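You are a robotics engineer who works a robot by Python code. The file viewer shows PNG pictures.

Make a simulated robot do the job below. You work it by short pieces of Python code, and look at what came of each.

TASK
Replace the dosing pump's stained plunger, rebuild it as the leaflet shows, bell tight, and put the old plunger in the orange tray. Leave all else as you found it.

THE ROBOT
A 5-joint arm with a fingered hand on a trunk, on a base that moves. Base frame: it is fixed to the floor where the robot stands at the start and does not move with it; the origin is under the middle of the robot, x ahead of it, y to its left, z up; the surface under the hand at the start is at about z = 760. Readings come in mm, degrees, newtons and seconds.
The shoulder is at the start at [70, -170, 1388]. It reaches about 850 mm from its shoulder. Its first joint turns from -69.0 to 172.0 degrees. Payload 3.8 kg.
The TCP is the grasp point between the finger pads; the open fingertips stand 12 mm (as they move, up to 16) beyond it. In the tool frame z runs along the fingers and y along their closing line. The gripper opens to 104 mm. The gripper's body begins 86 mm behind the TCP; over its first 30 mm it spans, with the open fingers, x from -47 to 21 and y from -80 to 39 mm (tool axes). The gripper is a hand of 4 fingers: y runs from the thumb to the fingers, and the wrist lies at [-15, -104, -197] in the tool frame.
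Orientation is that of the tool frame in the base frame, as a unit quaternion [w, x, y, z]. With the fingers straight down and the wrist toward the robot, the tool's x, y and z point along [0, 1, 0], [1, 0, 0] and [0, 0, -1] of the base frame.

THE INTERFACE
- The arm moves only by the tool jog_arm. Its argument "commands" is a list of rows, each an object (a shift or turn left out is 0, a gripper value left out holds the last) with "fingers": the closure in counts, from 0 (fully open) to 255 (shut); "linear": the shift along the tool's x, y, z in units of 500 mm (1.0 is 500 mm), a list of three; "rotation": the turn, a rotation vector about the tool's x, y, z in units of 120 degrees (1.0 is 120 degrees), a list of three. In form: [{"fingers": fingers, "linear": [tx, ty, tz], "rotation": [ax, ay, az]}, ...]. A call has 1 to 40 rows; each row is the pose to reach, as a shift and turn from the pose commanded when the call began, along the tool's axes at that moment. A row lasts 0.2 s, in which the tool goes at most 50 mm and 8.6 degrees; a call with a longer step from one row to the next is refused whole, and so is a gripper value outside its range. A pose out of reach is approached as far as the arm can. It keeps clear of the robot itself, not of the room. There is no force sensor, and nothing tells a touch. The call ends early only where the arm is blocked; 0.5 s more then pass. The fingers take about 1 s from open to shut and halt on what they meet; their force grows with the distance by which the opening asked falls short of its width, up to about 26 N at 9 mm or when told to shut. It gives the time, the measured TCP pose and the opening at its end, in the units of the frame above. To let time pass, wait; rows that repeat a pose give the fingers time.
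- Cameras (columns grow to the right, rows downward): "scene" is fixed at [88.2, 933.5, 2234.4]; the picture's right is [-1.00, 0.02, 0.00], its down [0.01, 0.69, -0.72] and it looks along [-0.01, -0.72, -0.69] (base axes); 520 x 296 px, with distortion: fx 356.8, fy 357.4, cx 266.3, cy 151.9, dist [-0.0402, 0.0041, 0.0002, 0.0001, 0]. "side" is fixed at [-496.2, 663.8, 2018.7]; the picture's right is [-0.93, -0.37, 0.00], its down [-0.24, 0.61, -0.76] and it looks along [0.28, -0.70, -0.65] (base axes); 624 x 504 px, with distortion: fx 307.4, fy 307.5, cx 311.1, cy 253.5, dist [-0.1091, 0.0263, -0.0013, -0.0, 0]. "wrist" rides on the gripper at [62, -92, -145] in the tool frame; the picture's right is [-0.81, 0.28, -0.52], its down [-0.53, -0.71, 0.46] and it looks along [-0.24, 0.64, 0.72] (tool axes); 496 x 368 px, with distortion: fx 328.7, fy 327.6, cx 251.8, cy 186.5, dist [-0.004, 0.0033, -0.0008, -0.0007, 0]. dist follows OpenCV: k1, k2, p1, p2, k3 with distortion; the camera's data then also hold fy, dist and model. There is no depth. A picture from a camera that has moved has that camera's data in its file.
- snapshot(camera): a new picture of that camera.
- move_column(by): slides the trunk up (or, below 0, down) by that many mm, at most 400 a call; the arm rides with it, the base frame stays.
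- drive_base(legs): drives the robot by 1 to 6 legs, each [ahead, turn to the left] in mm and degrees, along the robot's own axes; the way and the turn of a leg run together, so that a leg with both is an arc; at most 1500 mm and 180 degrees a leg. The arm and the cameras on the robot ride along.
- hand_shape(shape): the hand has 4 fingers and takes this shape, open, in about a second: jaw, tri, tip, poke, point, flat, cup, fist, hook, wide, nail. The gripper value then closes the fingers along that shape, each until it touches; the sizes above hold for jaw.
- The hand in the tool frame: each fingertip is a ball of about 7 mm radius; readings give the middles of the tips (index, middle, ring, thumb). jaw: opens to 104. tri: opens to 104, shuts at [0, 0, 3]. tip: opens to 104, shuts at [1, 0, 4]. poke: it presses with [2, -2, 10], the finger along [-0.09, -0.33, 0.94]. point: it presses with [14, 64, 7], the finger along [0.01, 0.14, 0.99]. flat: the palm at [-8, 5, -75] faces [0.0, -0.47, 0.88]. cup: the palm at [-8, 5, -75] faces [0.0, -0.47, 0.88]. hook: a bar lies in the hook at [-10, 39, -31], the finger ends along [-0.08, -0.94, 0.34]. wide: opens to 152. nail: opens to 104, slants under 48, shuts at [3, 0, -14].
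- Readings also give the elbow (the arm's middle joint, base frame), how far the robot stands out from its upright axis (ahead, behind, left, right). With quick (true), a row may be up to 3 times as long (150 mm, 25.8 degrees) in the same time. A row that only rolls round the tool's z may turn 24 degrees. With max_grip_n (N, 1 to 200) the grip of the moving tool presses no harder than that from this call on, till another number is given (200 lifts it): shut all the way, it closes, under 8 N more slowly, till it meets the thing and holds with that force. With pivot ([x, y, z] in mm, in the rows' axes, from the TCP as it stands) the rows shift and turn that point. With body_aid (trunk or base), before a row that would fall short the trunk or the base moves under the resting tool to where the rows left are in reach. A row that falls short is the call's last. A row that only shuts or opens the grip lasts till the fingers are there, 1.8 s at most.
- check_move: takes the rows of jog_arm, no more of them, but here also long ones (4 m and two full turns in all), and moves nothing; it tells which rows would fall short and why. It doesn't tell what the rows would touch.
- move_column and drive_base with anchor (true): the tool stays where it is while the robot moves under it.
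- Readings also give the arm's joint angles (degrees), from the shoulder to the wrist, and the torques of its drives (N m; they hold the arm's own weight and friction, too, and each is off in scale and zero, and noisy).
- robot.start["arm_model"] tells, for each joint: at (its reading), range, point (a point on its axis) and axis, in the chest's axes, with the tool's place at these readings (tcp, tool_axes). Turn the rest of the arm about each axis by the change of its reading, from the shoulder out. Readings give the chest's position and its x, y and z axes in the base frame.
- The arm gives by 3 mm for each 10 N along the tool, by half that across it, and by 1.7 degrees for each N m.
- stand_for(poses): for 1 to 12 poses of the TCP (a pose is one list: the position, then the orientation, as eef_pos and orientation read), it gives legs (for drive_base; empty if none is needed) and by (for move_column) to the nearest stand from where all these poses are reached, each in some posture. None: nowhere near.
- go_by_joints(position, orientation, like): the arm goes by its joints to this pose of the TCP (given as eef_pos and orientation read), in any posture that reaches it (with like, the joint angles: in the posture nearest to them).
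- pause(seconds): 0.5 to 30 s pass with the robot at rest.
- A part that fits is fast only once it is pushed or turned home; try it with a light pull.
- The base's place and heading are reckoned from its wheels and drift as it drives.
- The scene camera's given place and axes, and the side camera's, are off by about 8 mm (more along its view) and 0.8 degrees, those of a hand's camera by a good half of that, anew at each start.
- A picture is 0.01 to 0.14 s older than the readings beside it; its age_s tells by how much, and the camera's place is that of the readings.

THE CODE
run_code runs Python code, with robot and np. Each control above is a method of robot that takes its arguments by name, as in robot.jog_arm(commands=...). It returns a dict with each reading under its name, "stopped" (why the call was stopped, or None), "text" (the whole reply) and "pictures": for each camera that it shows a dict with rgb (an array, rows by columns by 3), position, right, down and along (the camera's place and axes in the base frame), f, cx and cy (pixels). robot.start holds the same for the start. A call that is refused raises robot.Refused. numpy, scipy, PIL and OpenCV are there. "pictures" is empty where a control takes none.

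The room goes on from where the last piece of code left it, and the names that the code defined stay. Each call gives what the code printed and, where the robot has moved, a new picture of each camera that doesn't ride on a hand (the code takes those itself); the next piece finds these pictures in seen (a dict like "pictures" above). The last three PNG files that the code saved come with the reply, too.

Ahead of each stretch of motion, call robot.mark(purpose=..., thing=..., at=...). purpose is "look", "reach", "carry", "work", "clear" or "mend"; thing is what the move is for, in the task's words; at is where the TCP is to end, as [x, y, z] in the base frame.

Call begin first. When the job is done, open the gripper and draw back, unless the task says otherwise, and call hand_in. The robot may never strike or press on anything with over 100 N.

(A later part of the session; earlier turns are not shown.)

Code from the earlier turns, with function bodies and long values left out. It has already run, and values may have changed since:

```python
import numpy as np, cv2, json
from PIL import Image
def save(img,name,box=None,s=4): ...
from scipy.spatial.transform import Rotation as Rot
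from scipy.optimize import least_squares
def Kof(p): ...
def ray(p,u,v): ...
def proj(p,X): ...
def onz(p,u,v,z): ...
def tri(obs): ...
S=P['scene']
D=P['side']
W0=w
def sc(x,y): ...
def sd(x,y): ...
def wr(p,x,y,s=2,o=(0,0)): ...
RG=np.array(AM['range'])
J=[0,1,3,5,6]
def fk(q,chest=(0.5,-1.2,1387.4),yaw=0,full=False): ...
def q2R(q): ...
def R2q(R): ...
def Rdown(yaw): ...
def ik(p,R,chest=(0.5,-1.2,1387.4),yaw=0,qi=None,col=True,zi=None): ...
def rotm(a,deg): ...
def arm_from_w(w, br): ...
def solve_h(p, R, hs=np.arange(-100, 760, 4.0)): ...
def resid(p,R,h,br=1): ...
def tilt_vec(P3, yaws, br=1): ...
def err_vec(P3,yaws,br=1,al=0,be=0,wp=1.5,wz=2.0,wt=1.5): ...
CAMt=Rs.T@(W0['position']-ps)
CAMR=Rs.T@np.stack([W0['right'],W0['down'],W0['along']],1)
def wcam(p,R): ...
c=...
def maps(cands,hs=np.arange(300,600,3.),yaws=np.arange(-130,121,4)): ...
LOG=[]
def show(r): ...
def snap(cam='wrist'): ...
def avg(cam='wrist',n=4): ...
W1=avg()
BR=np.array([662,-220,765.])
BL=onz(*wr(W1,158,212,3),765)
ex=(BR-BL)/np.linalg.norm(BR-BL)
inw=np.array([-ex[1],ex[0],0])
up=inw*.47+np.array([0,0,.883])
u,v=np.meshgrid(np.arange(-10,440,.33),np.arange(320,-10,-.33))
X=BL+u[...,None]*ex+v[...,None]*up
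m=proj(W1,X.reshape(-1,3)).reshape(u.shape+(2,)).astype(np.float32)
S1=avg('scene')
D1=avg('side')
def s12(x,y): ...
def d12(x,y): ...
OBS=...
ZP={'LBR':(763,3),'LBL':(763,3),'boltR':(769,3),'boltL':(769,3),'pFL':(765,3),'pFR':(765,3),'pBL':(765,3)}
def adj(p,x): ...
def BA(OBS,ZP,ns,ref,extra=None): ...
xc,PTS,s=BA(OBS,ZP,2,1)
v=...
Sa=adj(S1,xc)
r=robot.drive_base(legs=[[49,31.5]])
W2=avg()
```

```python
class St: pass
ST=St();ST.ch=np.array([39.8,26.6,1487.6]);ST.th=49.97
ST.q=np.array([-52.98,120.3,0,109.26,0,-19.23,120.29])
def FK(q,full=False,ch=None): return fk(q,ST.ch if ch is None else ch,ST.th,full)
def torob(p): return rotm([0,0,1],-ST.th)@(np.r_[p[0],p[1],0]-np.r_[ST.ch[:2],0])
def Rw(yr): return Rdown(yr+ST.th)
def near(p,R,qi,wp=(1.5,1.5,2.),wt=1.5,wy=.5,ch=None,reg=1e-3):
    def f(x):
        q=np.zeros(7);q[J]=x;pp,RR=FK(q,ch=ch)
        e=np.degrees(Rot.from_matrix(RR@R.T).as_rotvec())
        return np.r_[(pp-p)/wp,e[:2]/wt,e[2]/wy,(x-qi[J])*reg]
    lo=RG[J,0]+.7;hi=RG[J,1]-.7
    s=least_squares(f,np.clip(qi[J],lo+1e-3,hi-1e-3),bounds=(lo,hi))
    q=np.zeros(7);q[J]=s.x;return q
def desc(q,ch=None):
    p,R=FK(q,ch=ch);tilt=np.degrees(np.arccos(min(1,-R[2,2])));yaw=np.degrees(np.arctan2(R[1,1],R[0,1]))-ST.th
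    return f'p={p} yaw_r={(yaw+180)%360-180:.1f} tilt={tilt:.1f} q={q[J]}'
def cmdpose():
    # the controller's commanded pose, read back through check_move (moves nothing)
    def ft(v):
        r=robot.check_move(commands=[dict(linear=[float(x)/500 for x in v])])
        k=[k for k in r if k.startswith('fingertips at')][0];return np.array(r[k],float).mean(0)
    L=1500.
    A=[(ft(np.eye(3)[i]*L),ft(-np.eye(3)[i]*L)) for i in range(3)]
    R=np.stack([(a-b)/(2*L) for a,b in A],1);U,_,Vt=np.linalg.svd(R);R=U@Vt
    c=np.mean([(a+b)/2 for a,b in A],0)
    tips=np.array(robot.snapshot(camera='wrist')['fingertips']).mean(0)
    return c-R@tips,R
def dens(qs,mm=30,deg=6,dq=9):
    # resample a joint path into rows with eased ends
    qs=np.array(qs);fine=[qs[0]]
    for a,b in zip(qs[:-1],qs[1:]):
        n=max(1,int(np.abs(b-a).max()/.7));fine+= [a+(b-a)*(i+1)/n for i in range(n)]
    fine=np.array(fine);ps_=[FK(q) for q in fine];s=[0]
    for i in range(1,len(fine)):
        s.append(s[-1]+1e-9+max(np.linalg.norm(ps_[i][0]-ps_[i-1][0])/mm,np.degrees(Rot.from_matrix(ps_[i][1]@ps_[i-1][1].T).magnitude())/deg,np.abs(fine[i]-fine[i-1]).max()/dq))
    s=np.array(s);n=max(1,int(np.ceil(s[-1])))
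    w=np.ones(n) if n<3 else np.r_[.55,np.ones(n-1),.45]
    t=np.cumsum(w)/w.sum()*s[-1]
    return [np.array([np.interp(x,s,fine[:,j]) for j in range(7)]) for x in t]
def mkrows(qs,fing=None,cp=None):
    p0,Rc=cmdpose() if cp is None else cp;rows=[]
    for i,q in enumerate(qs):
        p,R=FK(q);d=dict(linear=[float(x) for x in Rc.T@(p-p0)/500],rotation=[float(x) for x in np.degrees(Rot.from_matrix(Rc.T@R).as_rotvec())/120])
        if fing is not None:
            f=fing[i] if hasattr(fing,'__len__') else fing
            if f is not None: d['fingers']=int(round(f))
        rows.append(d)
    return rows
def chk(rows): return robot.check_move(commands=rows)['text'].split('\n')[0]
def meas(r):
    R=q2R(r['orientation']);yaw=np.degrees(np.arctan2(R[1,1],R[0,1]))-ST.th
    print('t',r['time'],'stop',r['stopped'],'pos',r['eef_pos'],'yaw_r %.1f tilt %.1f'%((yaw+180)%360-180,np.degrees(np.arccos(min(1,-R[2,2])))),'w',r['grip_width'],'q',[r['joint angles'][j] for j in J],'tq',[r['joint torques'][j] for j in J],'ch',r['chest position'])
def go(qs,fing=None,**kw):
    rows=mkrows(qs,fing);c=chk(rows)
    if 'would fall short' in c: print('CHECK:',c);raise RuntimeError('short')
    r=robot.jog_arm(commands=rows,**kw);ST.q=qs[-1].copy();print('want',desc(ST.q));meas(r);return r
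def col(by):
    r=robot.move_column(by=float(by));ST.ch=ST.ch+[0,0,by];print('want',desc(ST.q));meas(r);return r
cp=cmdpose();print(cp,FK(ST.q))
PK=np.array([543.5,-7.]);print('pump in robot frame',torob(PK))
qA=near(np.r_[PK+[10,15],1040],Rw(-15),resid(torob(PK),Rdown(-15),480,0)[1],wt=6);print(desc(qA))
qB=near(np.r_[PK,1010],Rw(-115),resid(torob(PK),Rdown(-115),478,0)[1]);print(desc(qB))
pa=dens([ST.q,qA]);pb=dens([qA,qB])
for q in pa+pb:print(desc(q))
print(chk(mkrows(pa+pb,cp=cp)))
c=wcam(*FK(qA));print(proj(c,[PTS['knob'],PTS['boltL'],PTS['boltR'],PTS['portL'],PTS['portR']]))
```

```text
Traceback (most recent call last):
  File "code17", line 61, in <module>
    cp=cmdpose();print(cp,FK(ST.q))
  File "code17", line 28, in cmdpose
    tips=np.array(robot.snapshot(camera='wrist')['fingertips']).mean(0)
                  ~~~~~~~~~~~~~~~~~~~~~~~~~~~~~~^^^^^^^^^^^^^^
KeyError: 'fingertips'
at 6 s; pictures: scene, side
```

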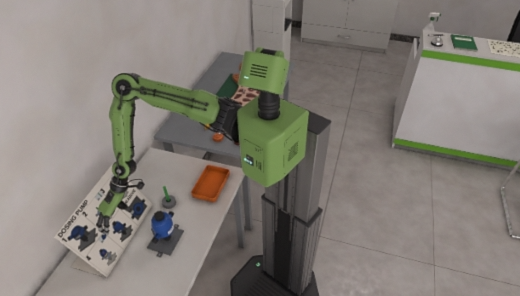

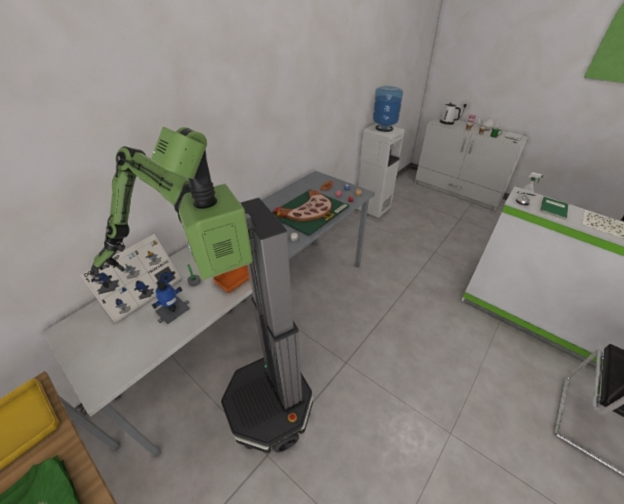

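```python
def cmdpose():
    def ft(v,rv):
        r=robot.check_move(commands=[dict(linear=[float(x)/500 for x in v],rotation=[float(x)/120 for x in rv])])
        k=[k for k in r if k.startswith('fingertips at')][0];return np.array(r[k],float).mean(0)
    L=1500.;I=np.eye(3)
    A=[(ft(I[i]*L,[0,0,0]),ft(-I[i]*L,[0,0,0])) for i in range(3)]
    R=np.stack([(a-b)/(2*L) for a,b in A],1);U,_,Vt=np.linalg.svd(R);R=U@Vt
    c=np.mean([(a+b)/2 for a,b in A],0)
    return (c+sum(ft([0,0,0],I[i]*180) for i in range(3)))/4,R
import time;t0=time.time()
cp=cmdpose();print(time.time()-t0,cp[0],FK(ST.q)[0],np.degrees(Rot.from_matrix(cp[1]@FK(ST.q)[1].T).as_rotvec()).round(2).tolist())
PK=np.array([543.5,-7.]);print('pump in robot frame',torob(PK))
qA=near(np.r_[PK+[10,15],1040],Rw(-15),resid(torob(PK),Rdown(-15),480,0)[1],wt=6);print(desc(qA))
qB=near(np.r_[PK,1010],Rw(-115),resid(torob(PK),Rdown(-115),478,0)[1]);print(desc(qB))
pa=dens([ST.q,qA]);pb=dens([qA,qB])
for q in pa+pb:print(desc(q))
print(chk(mkrows(pa+pb,cp=cp)))
c=wcam(*FK(qA));print(proj(c,[PTS['knob'],PTS['boltL'],PTS['boltR'],PTS['portL'],PTS['portR']]))
```

```text
9.113291025161743 [ 641.2  135.3 1128.9] [ 641.1  134.9 1128.7] [-0.01, 0.03, 0.0]
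pump in robot frame [ 298.2 -407.3    0. ]
p=[ 553.5    8.1 1039.9] yaw_r=-15.0 tilt=2.6 q=[-54.6  84.  121.1 -41.5  95. ]
p=[ 543.7   -7.3 1009.1] yaw_r=-114.8 tilt=2.7 q=[ -12.3   32.5  112.2 -114.3  118.5]
p=[ 637.8  123.4 1121.1] yaw_r=-1.1 tilt=0.3 q=[-53.1 117.5 110.2 -21.  118.3]
p=[ 630.1  103.  1107.3] yaw_r=-3.2 tilt=0.6 q=[-53.3 112.3 111.9 -24.1 114.7]
p=[ 620.3   83.4 1093.7] yaw_r=-5.3 tilt=0.8 q=[-53.6 107.2 113.5 -27.3 111.1]
p=[ 608.5   64.6 1080.6] yaw_r=-7.5 tilt=1.0 q=[-53.8 102.  115.2 -30.5 107.5]
p=[ 594.7   46.8 1068. ] yaw_r=-9.7 tilt=1.2 q=[-54.   96.8 116.9 -33.7 103.9]
p=[ 579.1   30.1 1056. ] yaw_r=-11.9 tilt=1.5 q=[-54.3  91.6 118.6 -36.9 100.3]
p=[ 561.8   14.6 1044.7] yaw_r=-14.1 tilt=2.2 q=[-54.5  86.4 120.3 -40.1  96.6]
p=[ 553.5    8.1 1039.9] yaw_r=-15.0 tilt=2.6 q=[-54.6  84.  121.1 -41.5  95. ]
p=[ 561.4    5.6 1041.3] yaw_r=-18.0 tilt=2.5 q=[-53.5  82.6 120.9 -43.5  95.6]
p=[ 574.6    0.7 1043.6] yaw_r=-23.3 tilt=3.2 q=[-51.4  80.1 120.4 -47.1  96.8]
p=[ 586.3   -4.7 1045.6] yaw_r=-28.7 tilt=4.5 q=[-49.3  77.5 120.  -50.7  97.9]
p=[ 596.5  -10.6 1047.3] yaw_r=-34.2 tilt=5.8 q=[-47.2  75.  119.5 -54.3  99.1]
p=[ 605.   -16.7 1048.4] yaw_r=-39.7 tilt=6.9 q=[-45.   72.3 119.1 -58.  100.3]
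p=[ 611.7  -22.8 1048.9] yaw_r=-45.3 tilt=7.9 q=[-42.9  69.7 118.6 -61.7 101.5]
p=[ 616.8  -28.8 1048.8] yaw_r=-51.0 tilt=8.8 q=[-40.7  67.  118.2 -65.5 102.7]
p=[ 620.   -34.3 1047.9] yaw_r=-56.8 tilt=9.4 q=[-38.5  64.3 117.7 -69.3 103.9]
p=[ 621.4  -39.3 1046.2] yaw_r=-62.6 tilt=9.8 q=[-36.2  61.6 117.2 -73.2 105.2]
p=[ 621.   -43.3 1043.8] yaw_r=-68.4 tilt=10.0 q=[-33.9  58.8 116.7 -77.1 106.5]
p=[ 618.7  -46.3 1040.7] yaw_r=-74.1 tilt=9.9 q=[-31.6  56.  116.2 -81.1 107.8]
p=[ 614.6  -47.8 1036.9] yaw_r=-79.8 tilt=9.7 q=[-29.2  53.1 115.8 -85.2 109.1]
p=[ 608.6  -47.7 1032.6] yaw_r=-85.5 tilt=9.1 q=[-26.8  50.1 115.2 -89.4 110.4]
p=[ 600.8  -45.7 1027.9] yaw_r=-91.1 tilt=8.3 q=[-24.3  47.1 114.7 -93.6 111.8]
p=[ 591.1  -41.6 1023. ] yaw_r=-96.6 tilt=7.2 q=[-21.8  44.  114.2 -98.  113.2]
p=[ 579.6  -35.  1018.2] yaw_r=-102.0 tilt=5.9 q=[ -19.2   40.8  113.6 -102.5  114.7]
p=[ 566.3  -25.8 1013.8] yaw_r=-107.3 tilt=4.4 q=[ -16.4   37.5  113.1 -107.2  116.2]
p=[ 551.1  -13.7 1010.3] yaw_r=-112.5 tilt=3.0 q=[ -13.6   34.1  112.5 -112.1  117.8]
p=[ 543.7   -7.3 1009.1] yaw_r=-114.8 tilt=2.7 q=[ -12.3   32.5  112.2 -114.3  118.5]
every row is in reach
[[193.5 305.3]
 [112.6 259.8]
 [129.  414.2]
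 [142.2 240.5]
 [163.2 417.3]]
at 6 s; pictures: scene, side
```

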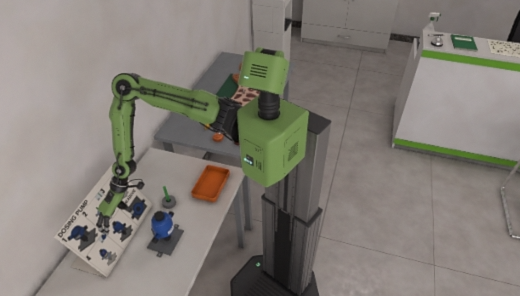

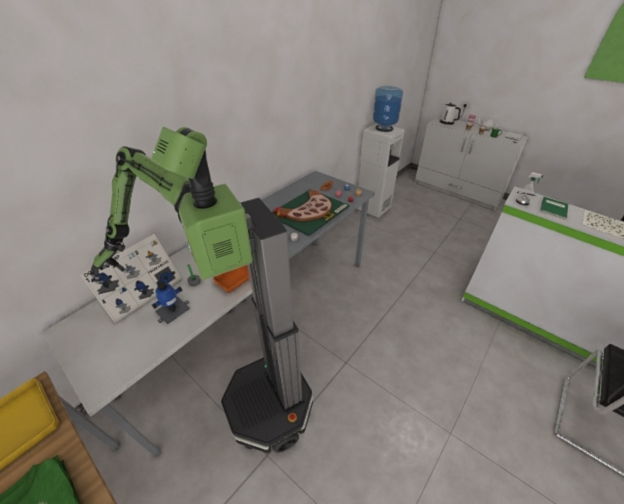

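```python
def go(qs,fing=None,sync=False,**kw):
    rows=mkrows(qs,fing,None if sync else FK(ST.q));c=chk(rows)
    if 'would fall short' in c: print('CHECK:',c);raise RuntimeError('short')
    r=robot.jog_arm(commands=rows,**kw);ST.q=qs[-1].copy();ST.r=r;print('want',desc(ST.q));meas(r);return r
def col(by):
    r=robot.move_column(by=float(by));ST.ch=ST.ch+[0,0,by];ST.r=r;print('want',desc(ST.q));meas(r);return r
def wsnap(n=3):
    p=avg('wrist',n);p['cam']='wrist';p['stand']=2;p['rd']={k:v for k,v in ST.r.items() if k not in('pictures','text')};p['fk']=FK(ST.q);return p
r=go(pa,np.linspace(10,85,len(pa)));print(r['fingertips'])
W3=wsnap();save(W3['rgb'],'a.png',None,3)
```

```text
want p=[ 553.5    8.1 1039.9] yaw_r=-15.0 tilt=2.6 q=[-54.6  84.  121.1 -41.5  95. ]
t 8.5 stop None pos [552.6, 6.1, 1039.3] yaw_r -14.9 tilt 2.7 w 62.1 q [-54.4, 83.3, 121.1, -41.6, 94.0] tq [3.38, 7.64, 2.04, 0.13, 0.19] ch [40.8, 27.4, 1488.2]
[[7.5, 38.3, 3.5], [-8.2, 37.2, 4.5], [-24.6, -6.5, -55.5], [-0.5, -34.3, 3.8]]
at 9 s; pictures: scene, side, a.png
```

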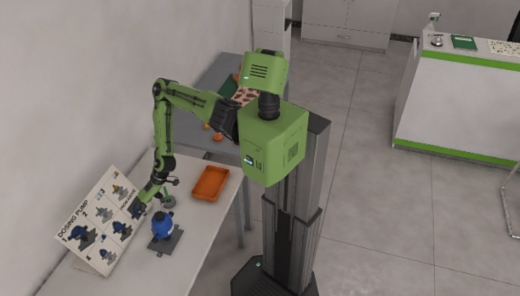

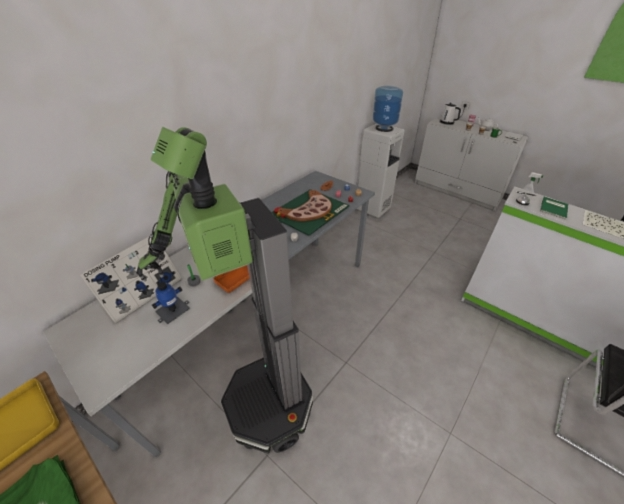

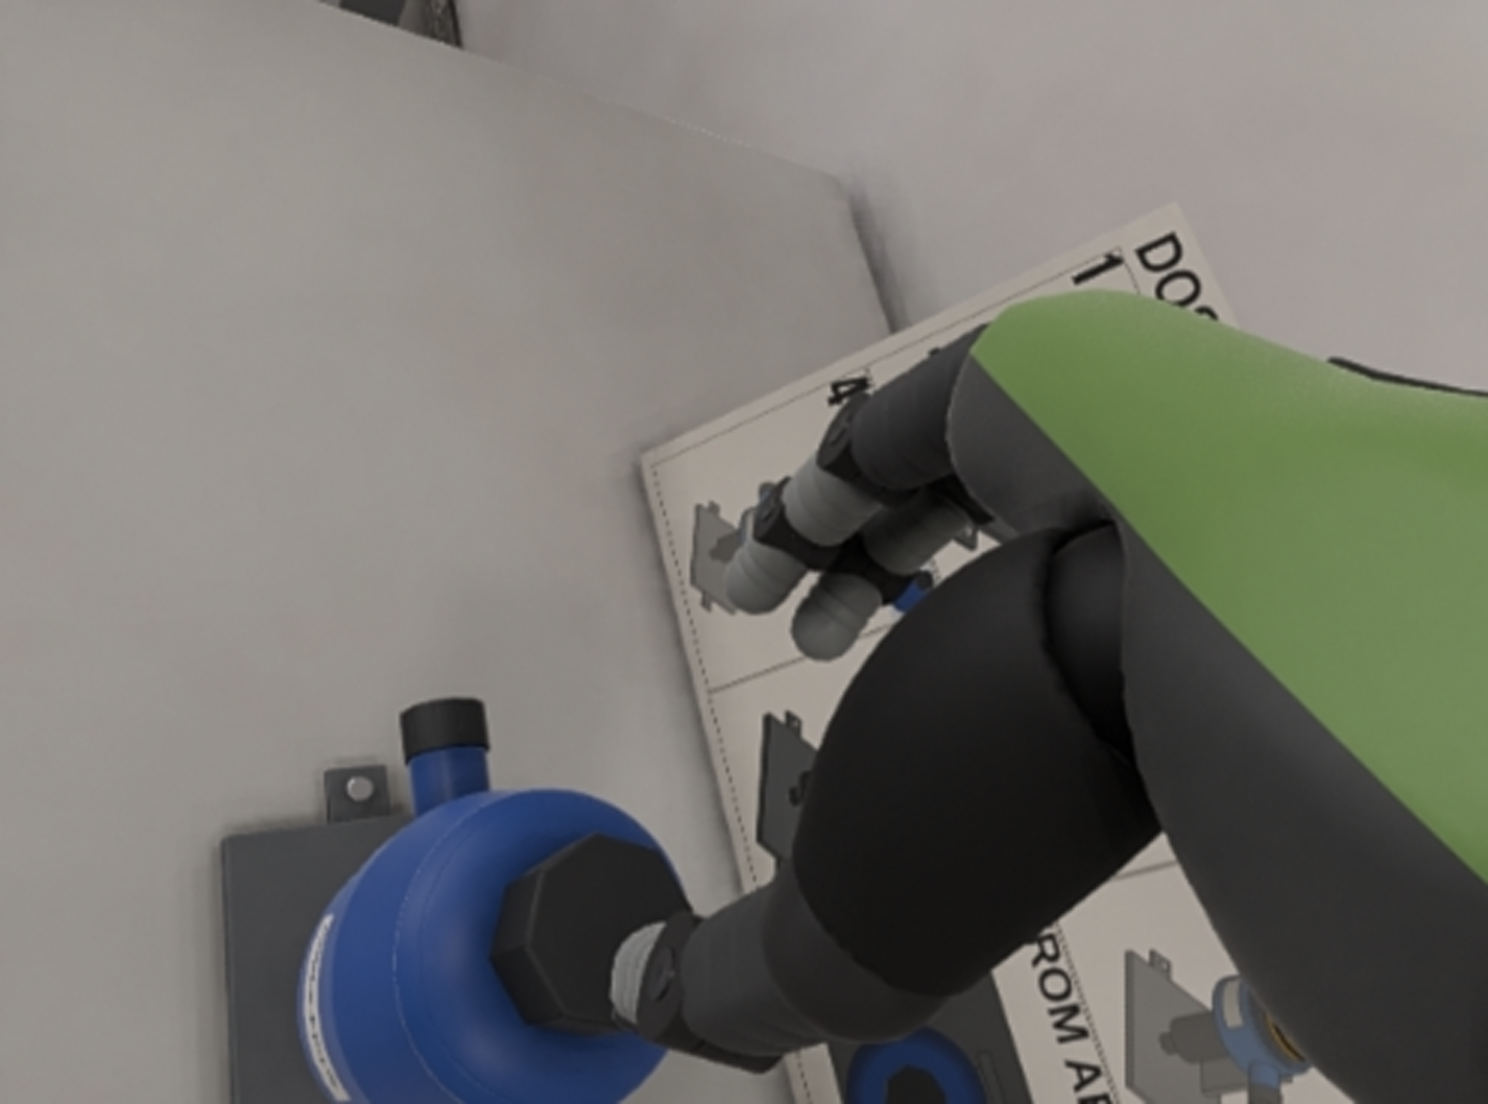

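```python
def zoom(p,box,name,s=8,gamma=1.0,marks=(),lines=()):
    im=p['rgb'][box[1]:box[3],box[0]:box[2]].astype(np.float32)/255
    im=np.clip(cv2.resize(im,None,fx=s,fy=s,interpolation=cv2.INTER_CUBIC),0,1)**gamma
    im=(im*255).astype(np.uint8)
    tp=lambda uv:((np.array(uv)-box[:2]+.5)*s-.5)
    for m in marks: cv2.drawMarker(im,tuple(int(round(x)) for x in tp(m)),(255,0,0),cv2.MARKER_CROSS,10,1)
    for l in lines: cv2.polylines(im,[np.round(tp(l)*16).astype(np.int32)],False,(255,255,0),1,cv2.LINE_AA,4)
    Image.fromarray(im).save(name)
zoom(W3,(150,265,250,360),'a.png',10,.5)
zoom(W3,(60,220,190,300),'b.png',8,.7)
```

```text
at 9 s; pictures: a.png, b.png
```

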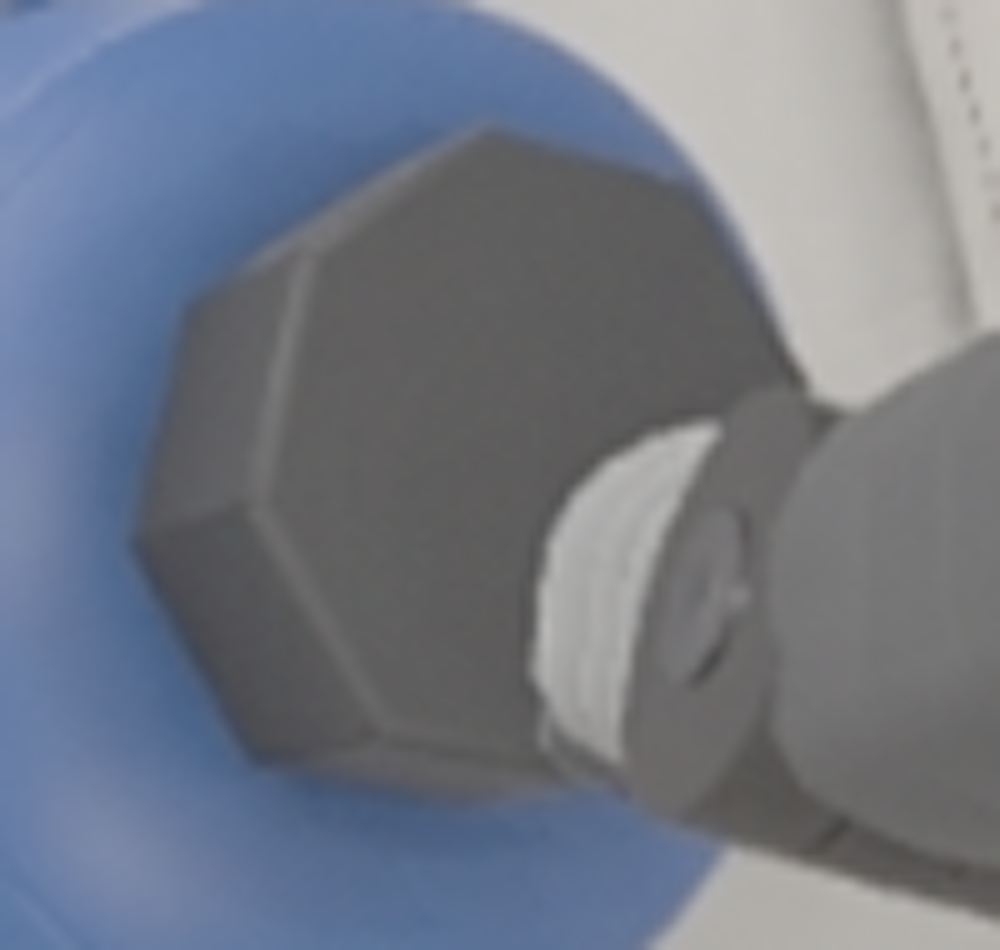

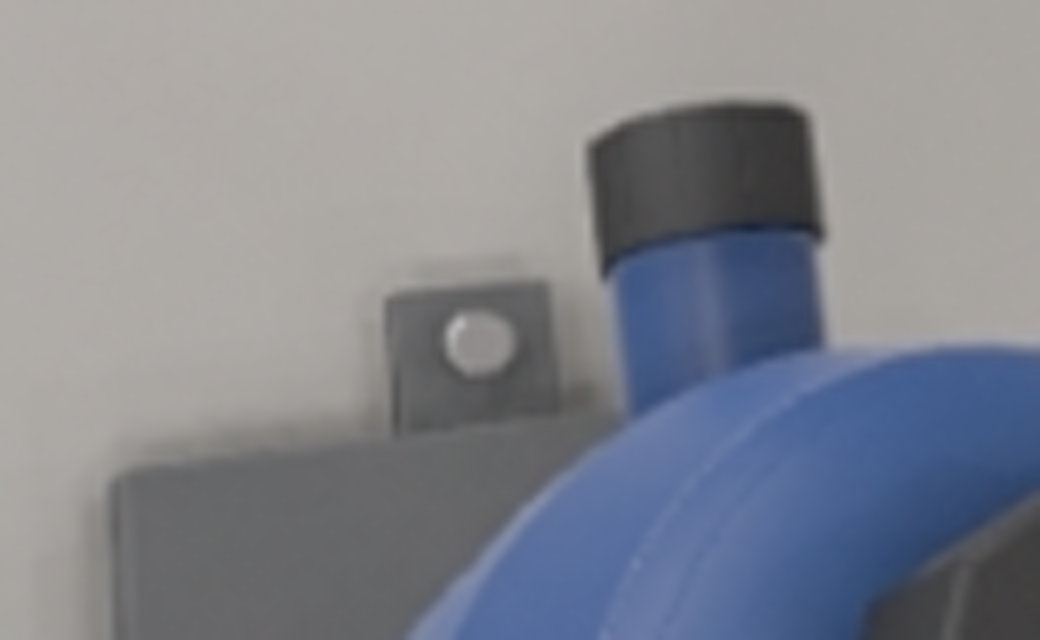

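```python
def z3(x,y):return wr(W3,x,y,10,(150,265))
kc=[z3(698,186),z3(486,127),z3(305,252),z3(260,505),z3(378,740)]
for z in(955,962,969):
    X=np.array([onz(*o,z) for o in kc])
    def f(x): 
        a=np.radians(x[3]+45*np.arange(5));return (np.c_[x[0]+x[2]*np.cos(a),x[1]+x[2]*np.sin(a)]-X[:,:2]).ravel()
    s=least_squares(f,[543,-7,21,20]);print(z,s.x,np.abs(s.fun).max())
for o,t in((z3(133,540),z3(260,505)),(z3(255,765),z3(378,740)),(z3(187,312),z3(305,252))):
    T=onz(*t,962);zs=np.arange(930,962,.5);e=[np.linalg.norm(onz(*o,z)[:2]-T[:2]) for z in zs];print('knob bottom',zs[np.argmin(e)],min(e))
print('bolt',onz(*wr(W3,480,343,8,(60,220)),768),'pFL',onz(*wr(W3,115,480,8,(60,220)),765),'LBL',onz(*wr(W3,640,455,3),764))
tips=np.array(ST.r['fingertips']);p,R=np.array(ST.r['eef_pos']),q2R(ST.r['orientation'])
tw=p+tips@R.T
def circ3(c,r,n=40):
    a=np.linspace(0,2*np.pi,n);return np.array(c)+r*np.c_[np.cos(a),np.sin(a),0*a]
def ball(pic,c,r):
    d=c-pic['position'];d/=np.linalg.norm(d);u=np.cross(d,[0,0,1.]);u/=np.linalg.norm(u);v=np.cross(d,u);a=np.linspace(0,2*np.pi,30)
    return proj(pic,c+r*(np.outer(np.cos(a),u)+np.outer(np.sin(a),v)))
zoom(W3,(190,160,310,360),'a.png',5,.6,lines=[ball(W3,t,7) for t in tw[[0,1,3]]])
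```

```text
955 [553.3 -15.5  22.6  26.4] 0.6392166596787092
962 [549.9 -14.6  21.9  26.4] 0.6195830349694234
969 [546.5 -13.7  21.2  26.4] 0.5999493412997481
knob bottom 938.0 0.5538215883067259
knob bottom 940.5 0.10715239315031404
knob bottom 939.0 0.23595739555784917
bolt [573.3  63.5 768. ] pFL [522.7  67.1 765. ] LBL [788.6 173.  764. ]
at 9 s; pictures: a.png
```

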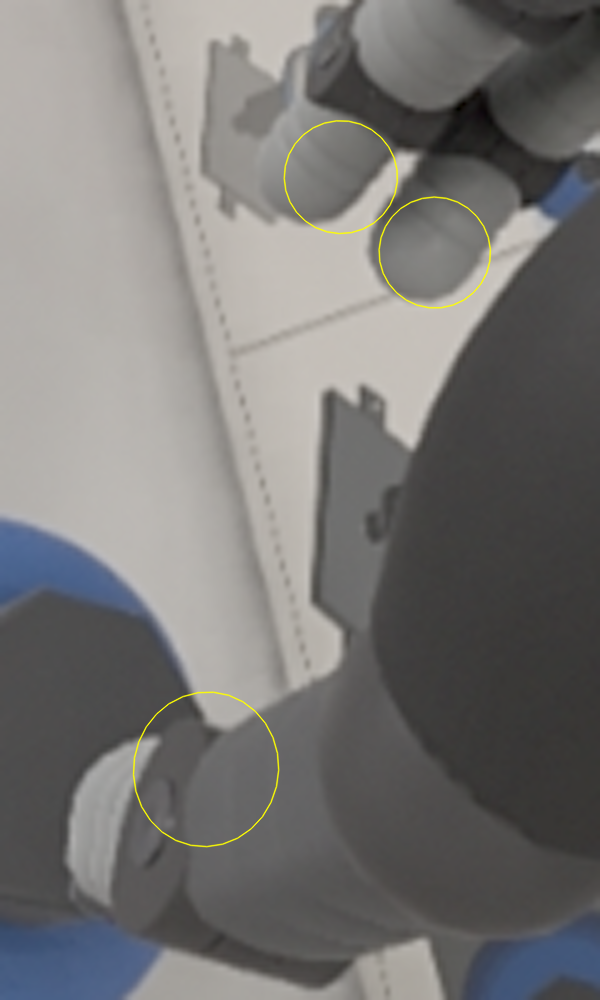

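```python
PK=np.array([549.5,-14.5]);pr=torob(PK);print(pr)
yaws=np.arange(-115,26,10)
for h in range(474,500,4): print(h,err_vec(np.array([[pr[0],pr[1],h]]),yaws,0)[0][0])
def cart(way,q=None,n=None,**kw):
    # way: list of (pos, yaw_r) ; nearest feasible joint path along straight pieces
    q=ST.q if q is None else q;p,R=FK(q);y=(np.degrees(np.arctan2(R[1,1],R[0,1]))-ST.th+180)%360-180
    out=[q]
    for p1,y1 in way:
        p1=np.array(p1,float);k=n or max(2,int(max(np.linalg.norm(p1-p)/12,abs(y1-y)/4)))
        for i in range(1,k+1):
            t=i/k;q=near(p+(p1-p)*t,Rw(y+(y1-y)*t),q,**kw);out.append(q)
        p,y=p1,y1
    return out
H=486
pb=dens(cart([(np.r_[PK,1025],-50),(np.r_[PK,ST.ch[2]-H],-91)]),deg=7)
for q in pb:print(desc(q))
r=go(pb,75);print(r['fingertips'])
W4=wsnap();save(W4['rgb'],'a.png',None,3)
```

```text
[ 296.4 -416.7    0. ]
474 [ 0.  -0.4 -0.5 -0.3  0.1  0.6  1.1  1.2  0.8 -0.1 -1.4  nan  nan  nan  nan]
478 [-0.1 -0.5 -0.6 -0.5 -0.1  0.4  0.9  1.1  0.8  0.1 -0.9 -1.8  nan  nan  nan]
482 [-0.3 -0.7 -0.8 -0.7 -0.3  0.2  0.7  1.   0.8  0.3 -0.5 -1.2 -1.4 -0.8  0.6]
486 [-0.4 -0.9 -1.  -0.9 -0.5 -0.   0.5  0.8  0.8  0.5 -0.1 -0.6 -0.6  0.2  1.8]
490 [-0.6 -1.1 -1.2 -1.  -0.7 -0.2  0.3  0.7  0.8  0.6  0.3  0.   0.2  1.2  2.9]
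494 [-0.7 -1.2 -1.4 -1.2 -0.9 -0.4  0.1  0.6  0.8  0.8  0.6  0.6  1.   2.1  3.9]
498 [-0.9 -1.4 -1.6 -1.4 -1.1 -0.6 -0.1  0.4  0.8  0.9  0.9  1.   1.6  2.9  4.8]
p=[ 553.2    5.9 1038.1] yaw_r=-18.6 tilt=1.2 q=[-53.6  81.4 121.2 -43.   95.8]
p=[ 552.5    1.2 1035.7] yaw_r=-25.4 tilt=0.5 q=[-51.5  76.2 121.9 -47.3  96.4]
p=[ 551.5   -3.3 1032.7] yaw_r=-32.2 tilt=1.8 q=[-48.4  69.7 122.8 -53.   95.1]
p=[ 550.8   -7.8 1029.6] yaw_r=-39.2 tilt=2.4 q=[-44.9  63.4 123.4 -59.5  93.3]
p=[ 549.8  -12.1 1026.4] yaw_r=-46.1 tilt=2.5 q=[-41.5  58.1 123.7 -66.2  92.4]
p=[ 549.5  -14.6 1023. ] yaw_r=-53.1 tilt=2.3 q=[-37.8  53.2 123.4 -72.6  91.9]
p=[ 549.5  -14.5 1019.1] yaw_r=-60.1 tilt=1.7 q=[-33.8  48.7 122.5 -78.7  91.8]
p=[ 549.5  -14.5 1015.2] yaw_r=-67.0 tilt=0.9 q=[-30.3  45.2 121.4 -84.2  93.1]
p=[ 549.6  -14.5 1011.3] yaw_r=-73.9 tilt=0.1 q=[-27.1  42.4 119.9 -89.1  95.2]
p=[ 549.6  -14.6 1007.4] yaw_r=-80.9 tilt=0.6 q=[-24.1  40.  118.2 -93.6  98. ]
p=[ 549.6  -14.7 1003.5] yaw_r=-87.9 tilt=1.2 q=[-21.4  38.  116.3 -97.8 101.2]
p=[ 549.6  -14.6 1001.8] yaw_r=-91.0 tilt=1.5 q=[-20.1  37.1 115.4 -99.6 102.8]
want p=[ 549.6  -14.6 1001.8] yaw_r=-91.0 tilt=1.5 q=[-20.1  37.1 115.4 -99.6 102.8]
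t 11.5 stop None pos [550.4, -13.5, 1001.6] yaw_r -91.3 tilt 1.5 w 73.2 q [-20.0, 37.0, 115.3, -99.8, 102.9] tq [2.58, 7.99, 4.15, 0.09, 0.12] ch [40.8, 27.4, 1488.2]
[[8.4, 43.7, 4.4], [-9.5, 43.9, 4.3], [-25.4, -6.3, -55.3], [0.1, -45.4, 3.2]]
at 11 s; pictures: scene, side, a.png
```

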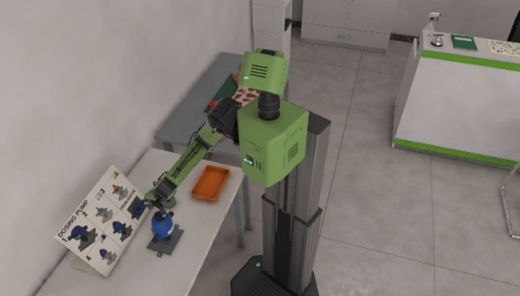

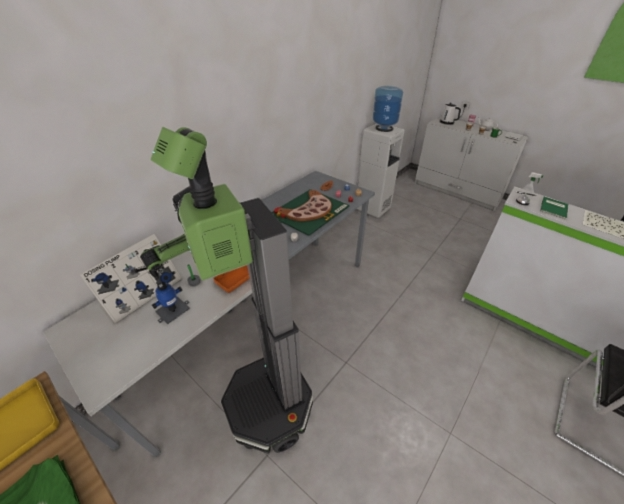

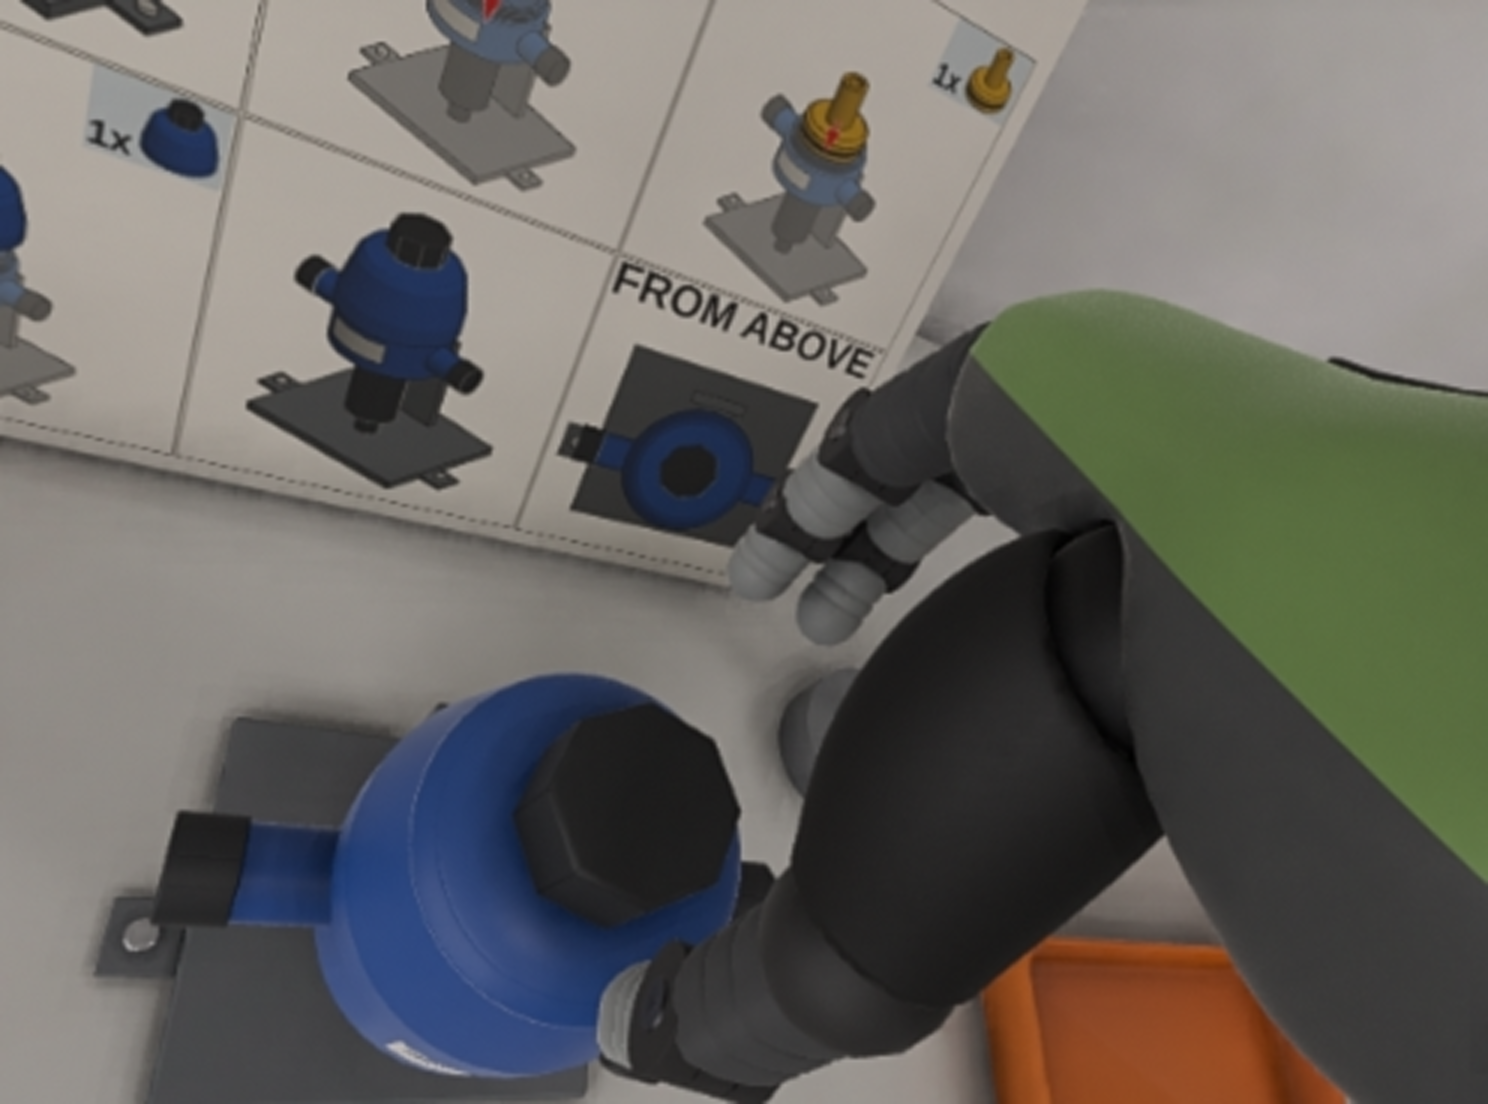

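```python
zoom(W4,(160,222,260,317),'a.png',10,.45)
zoom(W4,(20,230,140,340),'b.png',8,.7)
```

```text
at 11 s; pictures: a.png, b.png
```

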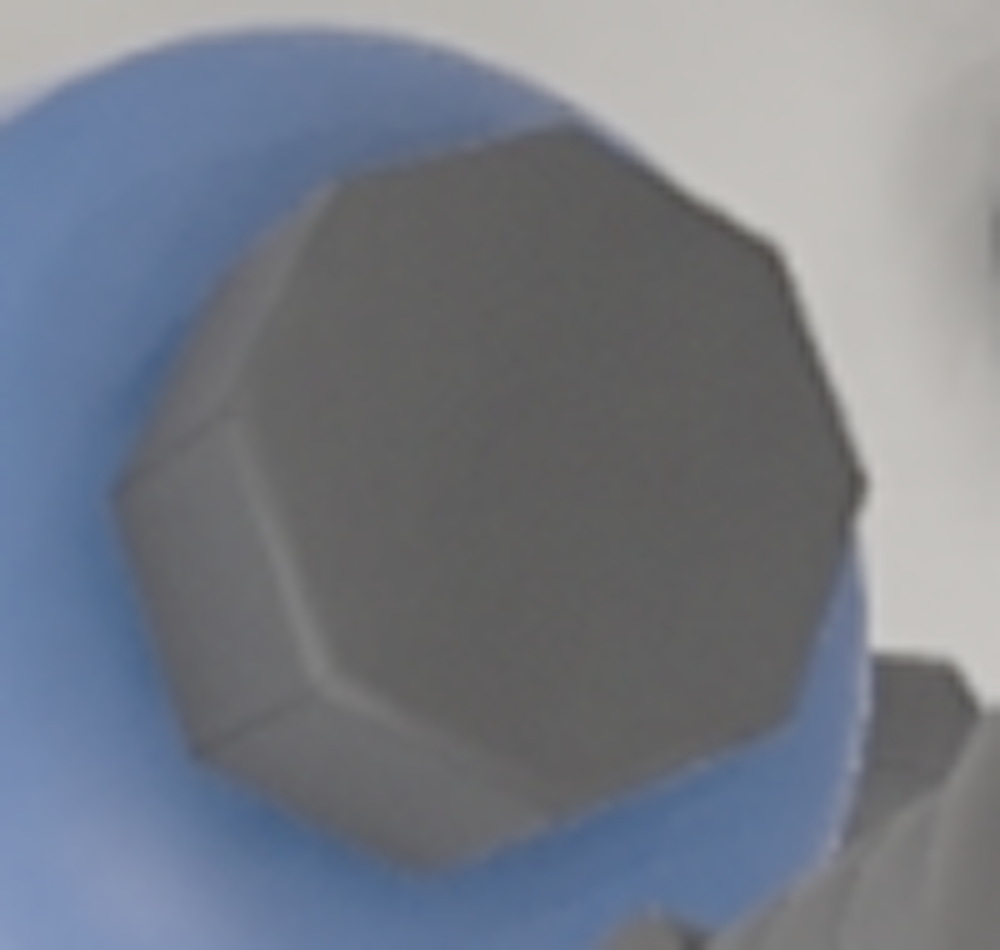

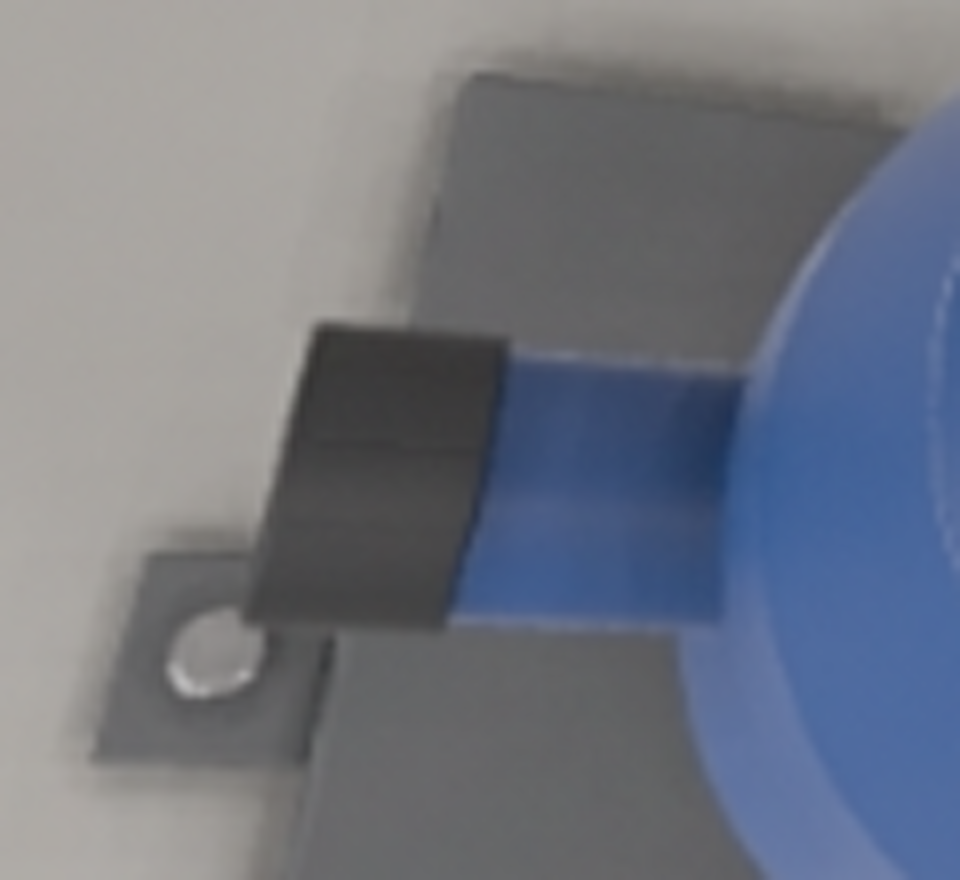

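```python
def z4(x,y):return wr(W4,x,y,10,(160,222))
k4=[z4(*c) for c in[(572,122),(335,183),(235,412),(323,683),(555,805),(790,722),(868,485),(778,247)]]
def fitoct(obs,z,a0=None):
    X=np.array([onz(*o,z) for o in obs]);c=X.mean(0)
    a0=np.degrees(np.arctan2(X[0,1]-PK[1],X[0,0]-PK[0]))
    def f(x): 
        a=np.radians(x[3]+45*np.arange(len(obs)));return (np.c_[x[0]+x[2]*np.cos(a),x[1]+x[2]*np.sin(a)]-X[:,:2]).ravel()
    s=least_squares(f,[PK[0],PK[1],21,a0]);return s.x,round(np.abs(s.fun).max(),2)
for z in(955,958,962,965,969): print(z,fitoct(kc,z),fitoct(k4,z))
for Wp in(W3,W4):
    rd=Wp['rd'];p,R=FK(np.array(rd['joint angles']))
    print(rd['eef_pos'],p,Wp['fk'][0],np.degrees(Rot.from_matrix(q2R(rd['orientation'])@R.T).as_rotvec()).round(2).tolist(),'cam vs eef',wcam(np.array(rd['eef_pos']),q2R(rd['orientation']))['position']-Wp['position'],q2R(rd['orientation']).T@(Wp['position']-rd['eef_pos']))
OBS['boltL']+=[wr(W3,480,343,8,(60,220)),wr(W4,217,652,8,(20,230))]
OBS['pFL']+=[wr(W3,115,480,8,(60,220))];OBS['pBL']+=[wr(W4,470,74,8,(20,230))]
OBS['LBL']+=[wr(W3,640,455,3),wr(W2,605,852,3)];OBS['LTL']+=[wr(W3,1177,203,3)]
OBS['lugA']=[wr(W3,387,296,8,(60,220)),wr(W4,93,762,8,(20,230))];OBS['lugB']=[wr(W3,549,282,8,(60,220)),wr(W4,150,553,8,(20,230))]
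for i in range(5): OBS['k%d'%i]=[kc[i],k4[(i+1)%8]]
print([tri(OBS['k%d'%i]) for i in range(5)],tri(OBS['lugA']),tri(OBS['lugB']))
```

```text
955 (array([553.3, -15.5,  22.6,  26.4]), np.float64(0.64)) (array([551.4, -15.3,  22.7, -19. ]), np.float64(0.67))
958 (array([551.9, -15.1,  22.3,  26.4]), np.float64(0.63)) (array([551. , -13.7,  22.3, -19. ]), np.float64(0.66))
962 (array([549.9, -14.6,  21.9,  26.4]), np.float64(0.62)) (array([550.5, -11.5,  21.8, -19. ]), np.float64(0.65))
965 (array([548.4, -14.2,  21.6,  26.4]), np.float64(0.61)) (array([550. ,  -9.9,  21.5, -19. ]), np.float64(0.64))
969 (array([546.5, -13.7,  21.2,  26.4]), np.float64(0.6)) (array([549.5,  -7.7,  21. , -19. ]), np.float64(0.62))
[552.6, 6.1, 1039.3] [ 552.7    7.1 1039. ] [ 553.5    8.1 1039.9] [-0.02, -0.0, -0.06] cam vs eef [-0.3 -1.4 -0.9] [  62.6  -90.  -144.2]
[550.4, -13.5, 1001.6] [ 549.4  -14.2 1001.6] [ 549.6  -14.6 1001.8] [-0.06, 0.06, -0.06] cam vs eef [ 0.7  0.9 -0.8] [  60.5  -91.1 -144.1]
[(array([572.3,  -5. , 955.9]), [0.9, 0.9]), (array([558.6,   6.6, 957.2]), [0.4, 0.4]), (array([541.7,   5.5, 957.4]), [0.6, 0.6]), (array([531.1,  -7.5, 956.7]), [0.9, 0.9]), (array([531.3, -24.9, 957. ]), [0.8, 0.8])] (array([571. ,  80.1, 742.8]), [0.9, 0.9]) (array([594.3,  71.9, 742.9]), [1.1, 1.1])
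at 11 s; pictures: none, as the robot has not moved
```

```python
def refit(p):
    # camera pose from the mean of joint-model pose and read pose, with a fixed mount
    rd=p['rd'];pj,Rj=FK(np.array(rd['joint angles']),ch=p.get('ch',ST.ch));pe,Re=np.array(rd['eef_pos']),q2R(rd['orientation'])
    pos=.65*pj+.35*pe;R=Rot.from_rotvec(.35*Rot.from_matrix(Re@Rj.T).as_rotvec()).as_matrix()@Rj
    p['tp']=pos;p['tR']=R;p['position']=pos+R@CAMt;p['right'],p['down'],p['along']=(R@CAMR).T
Ms=[]
for Wp,rd in((W0,robot.start),(W3,W3['rd']),(W4,W4['rd'])):
    Ms.append(q2R(rd['orientation']).T@np.stack([Wp['right'],Wp['down'],Wp['along']],1))
print([np.degrees(Rot.from_matrix(CAMR.T@M).as_rotvec()).round(2).tolist() for M in Ms])
CAMR=Rot.from_matrix(np.array(Ms)).mean().as_matrix();CAMt=np.array([61.7,-91.2,-144.3])
for Wp in(W3,W4): Wp['ch']=ST.ch.copy();refit(Wp)
ZP.update({'lugA':(764,3),'lugB':(764,3)})
def extra(x,X):
    return np.r_[((X['boltL']+X['boltR'])[:2]/2-X['knob'][:2])/1.5,(X['k0'][2]+X['k2'][2]+X['k4'][2])/3-X['knob'][2]]
xc,PTS,s=BA(OBS,ZP,3,2,extra)
print(xc[:12],xc[12:18].round(2).tolist(),xc[18:],s.cost)
for k,v in PTS.items():print(k,v)
def A(o): return (adj(o[0],xc),o[1],o[2])
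for z in(954,957,960,963): print(z,fitoct([A(o) for o in kc],z),fitoct([A(o) for o in k4],z))
```

```text
[[0.0, -0.0, -0.0], [0.0, -0.07, -0.04], [-0.0, -0.01, 0.02]]
[-2.1 -1.4  6.6 -0.2 -0.3  0.4 -1.4 -1.2  0.1  0.5  0.3  0.5] [0.72, -1.11, 5.22, 0.21, 0.11, -0.21] [ 4.5 -2.2 -0.3  3.1 -1.5 -0.4 -0.   0.   0. ] 14.364871219230604
Ntop [ 583.8 -232.2  895.1]
Nhole [ 583.2 -232.5  793. ]
LBR [ 670.8 -224.1  765.6]
LBL [790.8 173.8 764.9]
LTR [ 809.4 -264.6 1028.2]
LTL [ 935.7  129.2 1023.2]
boltR [526.7 -90.2 766.9]
boltL [578.4  64.2 767.1]
pFL [527.8  67.5 764.7]
pFR [483.2 -63.6 765.8]
pBL [644.9  28.3 765. ]
knob [552.1 -13.2 963.2]
portL [577.   56.3 873.4]
portR [526.3 -82.3 879. ]
lugA [570.3  76.9 763.8]
lugB [592.3  69.3 763.9]
k0 [572.4  -3.6 962.7]
k1 [559.3   7.3 964.1]
k2 [543.2   6.1 963.9]
k3 [533.1  -6.4 963. ]
k4 [533.4 -23.1 963.2]
954 (array([557.6, -14.4,  22.5,  26.6]), np.float64(0.63)) (array([554.2, -18.4,  22.5, -18.7]), np.float64(0.67))
957 (array([556.1, -14. ,  22.2,  26.6]), np.float64(0.62)) (array([553.7, -16.8,  22.2, -18.7]), np.float64(0.66))
960 (array([554.6, -13.6,  21.9,  26.6]), np.float64(0.61)) (array([553.3, -15.1,  21.8, -18.7]), np.float64(0.65))
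963 (array([553.2, -13.3,  21.6,  26.6]), np.float64(0.6)) (array([552.9, -13.5,  21.5, -18.7]), np.float64(0.64))
at 11 s; pictures: none, as the robot has not moved
```

```python
PK=np.array([552.5,-13.7]);pr=torob(PK);print(pr)
for h in range(478,496,3): print(h,err_vec(np.array([[pr[0],pr[1],h]]),yaws,0)[0][0])
robot.mark(purpose='reach',thing="bell's knob",at=[552.5,-13.7,954.5])
r=col(-47)
def wsnap(n=3):
    p=avg('wrist',n);p['cam']='wrist';p['stand']=2;p['rd']={k:v for k,v in ST.r.items() if k not in('pictures','text')};p['fk']=FK(ST.q);p['ch']=ST.ch.copy();p['pos0']=p['position'].copy();refit(p);return p
W5=wsnap()
def octa(c,z,a0,r=21.8):
    a=np.radians(a0+45*np.arange(9));return np.c_[c[0]+r*np.cos(a),c[1]+r*np.sin(a),np.full(9,z)]
zoom(W5,(120,130,330,368),'a.png',5,.55,lines=[proj(adj(W5,xc),octa((553,-13.4),963,26.5))])
```

```text
[ 298.9 -418.5    0. ]
478 [-0.1 -0.5 -0.6 -0.4  0.   0.5  1.   1.3  1.   0.3 -0.7 -1.6  nan  nan  nan]
481 [-0.2 -0.6 -0.7 -0.5 -0.1  0.4  0.9  1.2  1.   0.5 -0.3 -1.1 -1.3 -0.7  0.7]
484 [-0.3 -0.8 -0.9 -0.7 -0.3  0.2  0.7  1.1  1.   0.6 -0.  -0.6 -0.7  0.   1.7]
487 [-0.4 -0.9 -1.  -0.8 -0.4  0.1  0.6  1.   1.   0.7  0.2 -0.1 -0.1  0.8  2.5]
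490 [-0.6 -1.  -1.1 -1.  -0.6 -0.1  0.4  0.9  1.   0.8  0.5  0.3  0.5  1.5  3.3]
493 [-0.7 -1.1 -1.3 -1.1 -0.8 -0.2  0.3  0.8  1.   0.9  0.7  0.7  1.1  2.2  4.1]
want p=[549.6 -14.6 954.8] yaw_r=-91.0 tilt=1.5 q=[-20.1  37.1 115.4 -99.6 102.8]
t 12.6 stop None pos [548.9, -12.9, 955.5] yaw_r -91.0 tilt 1.4 w 73.2 q [-20.0, 37.1, 115.6, -100.0, 102.8] tq [2.76, 7.28, 3.61, 0.07, 0.08] ch [40.2, 27.2, 1439.9]
at 13 s; pictures: scene, side, a.png
```

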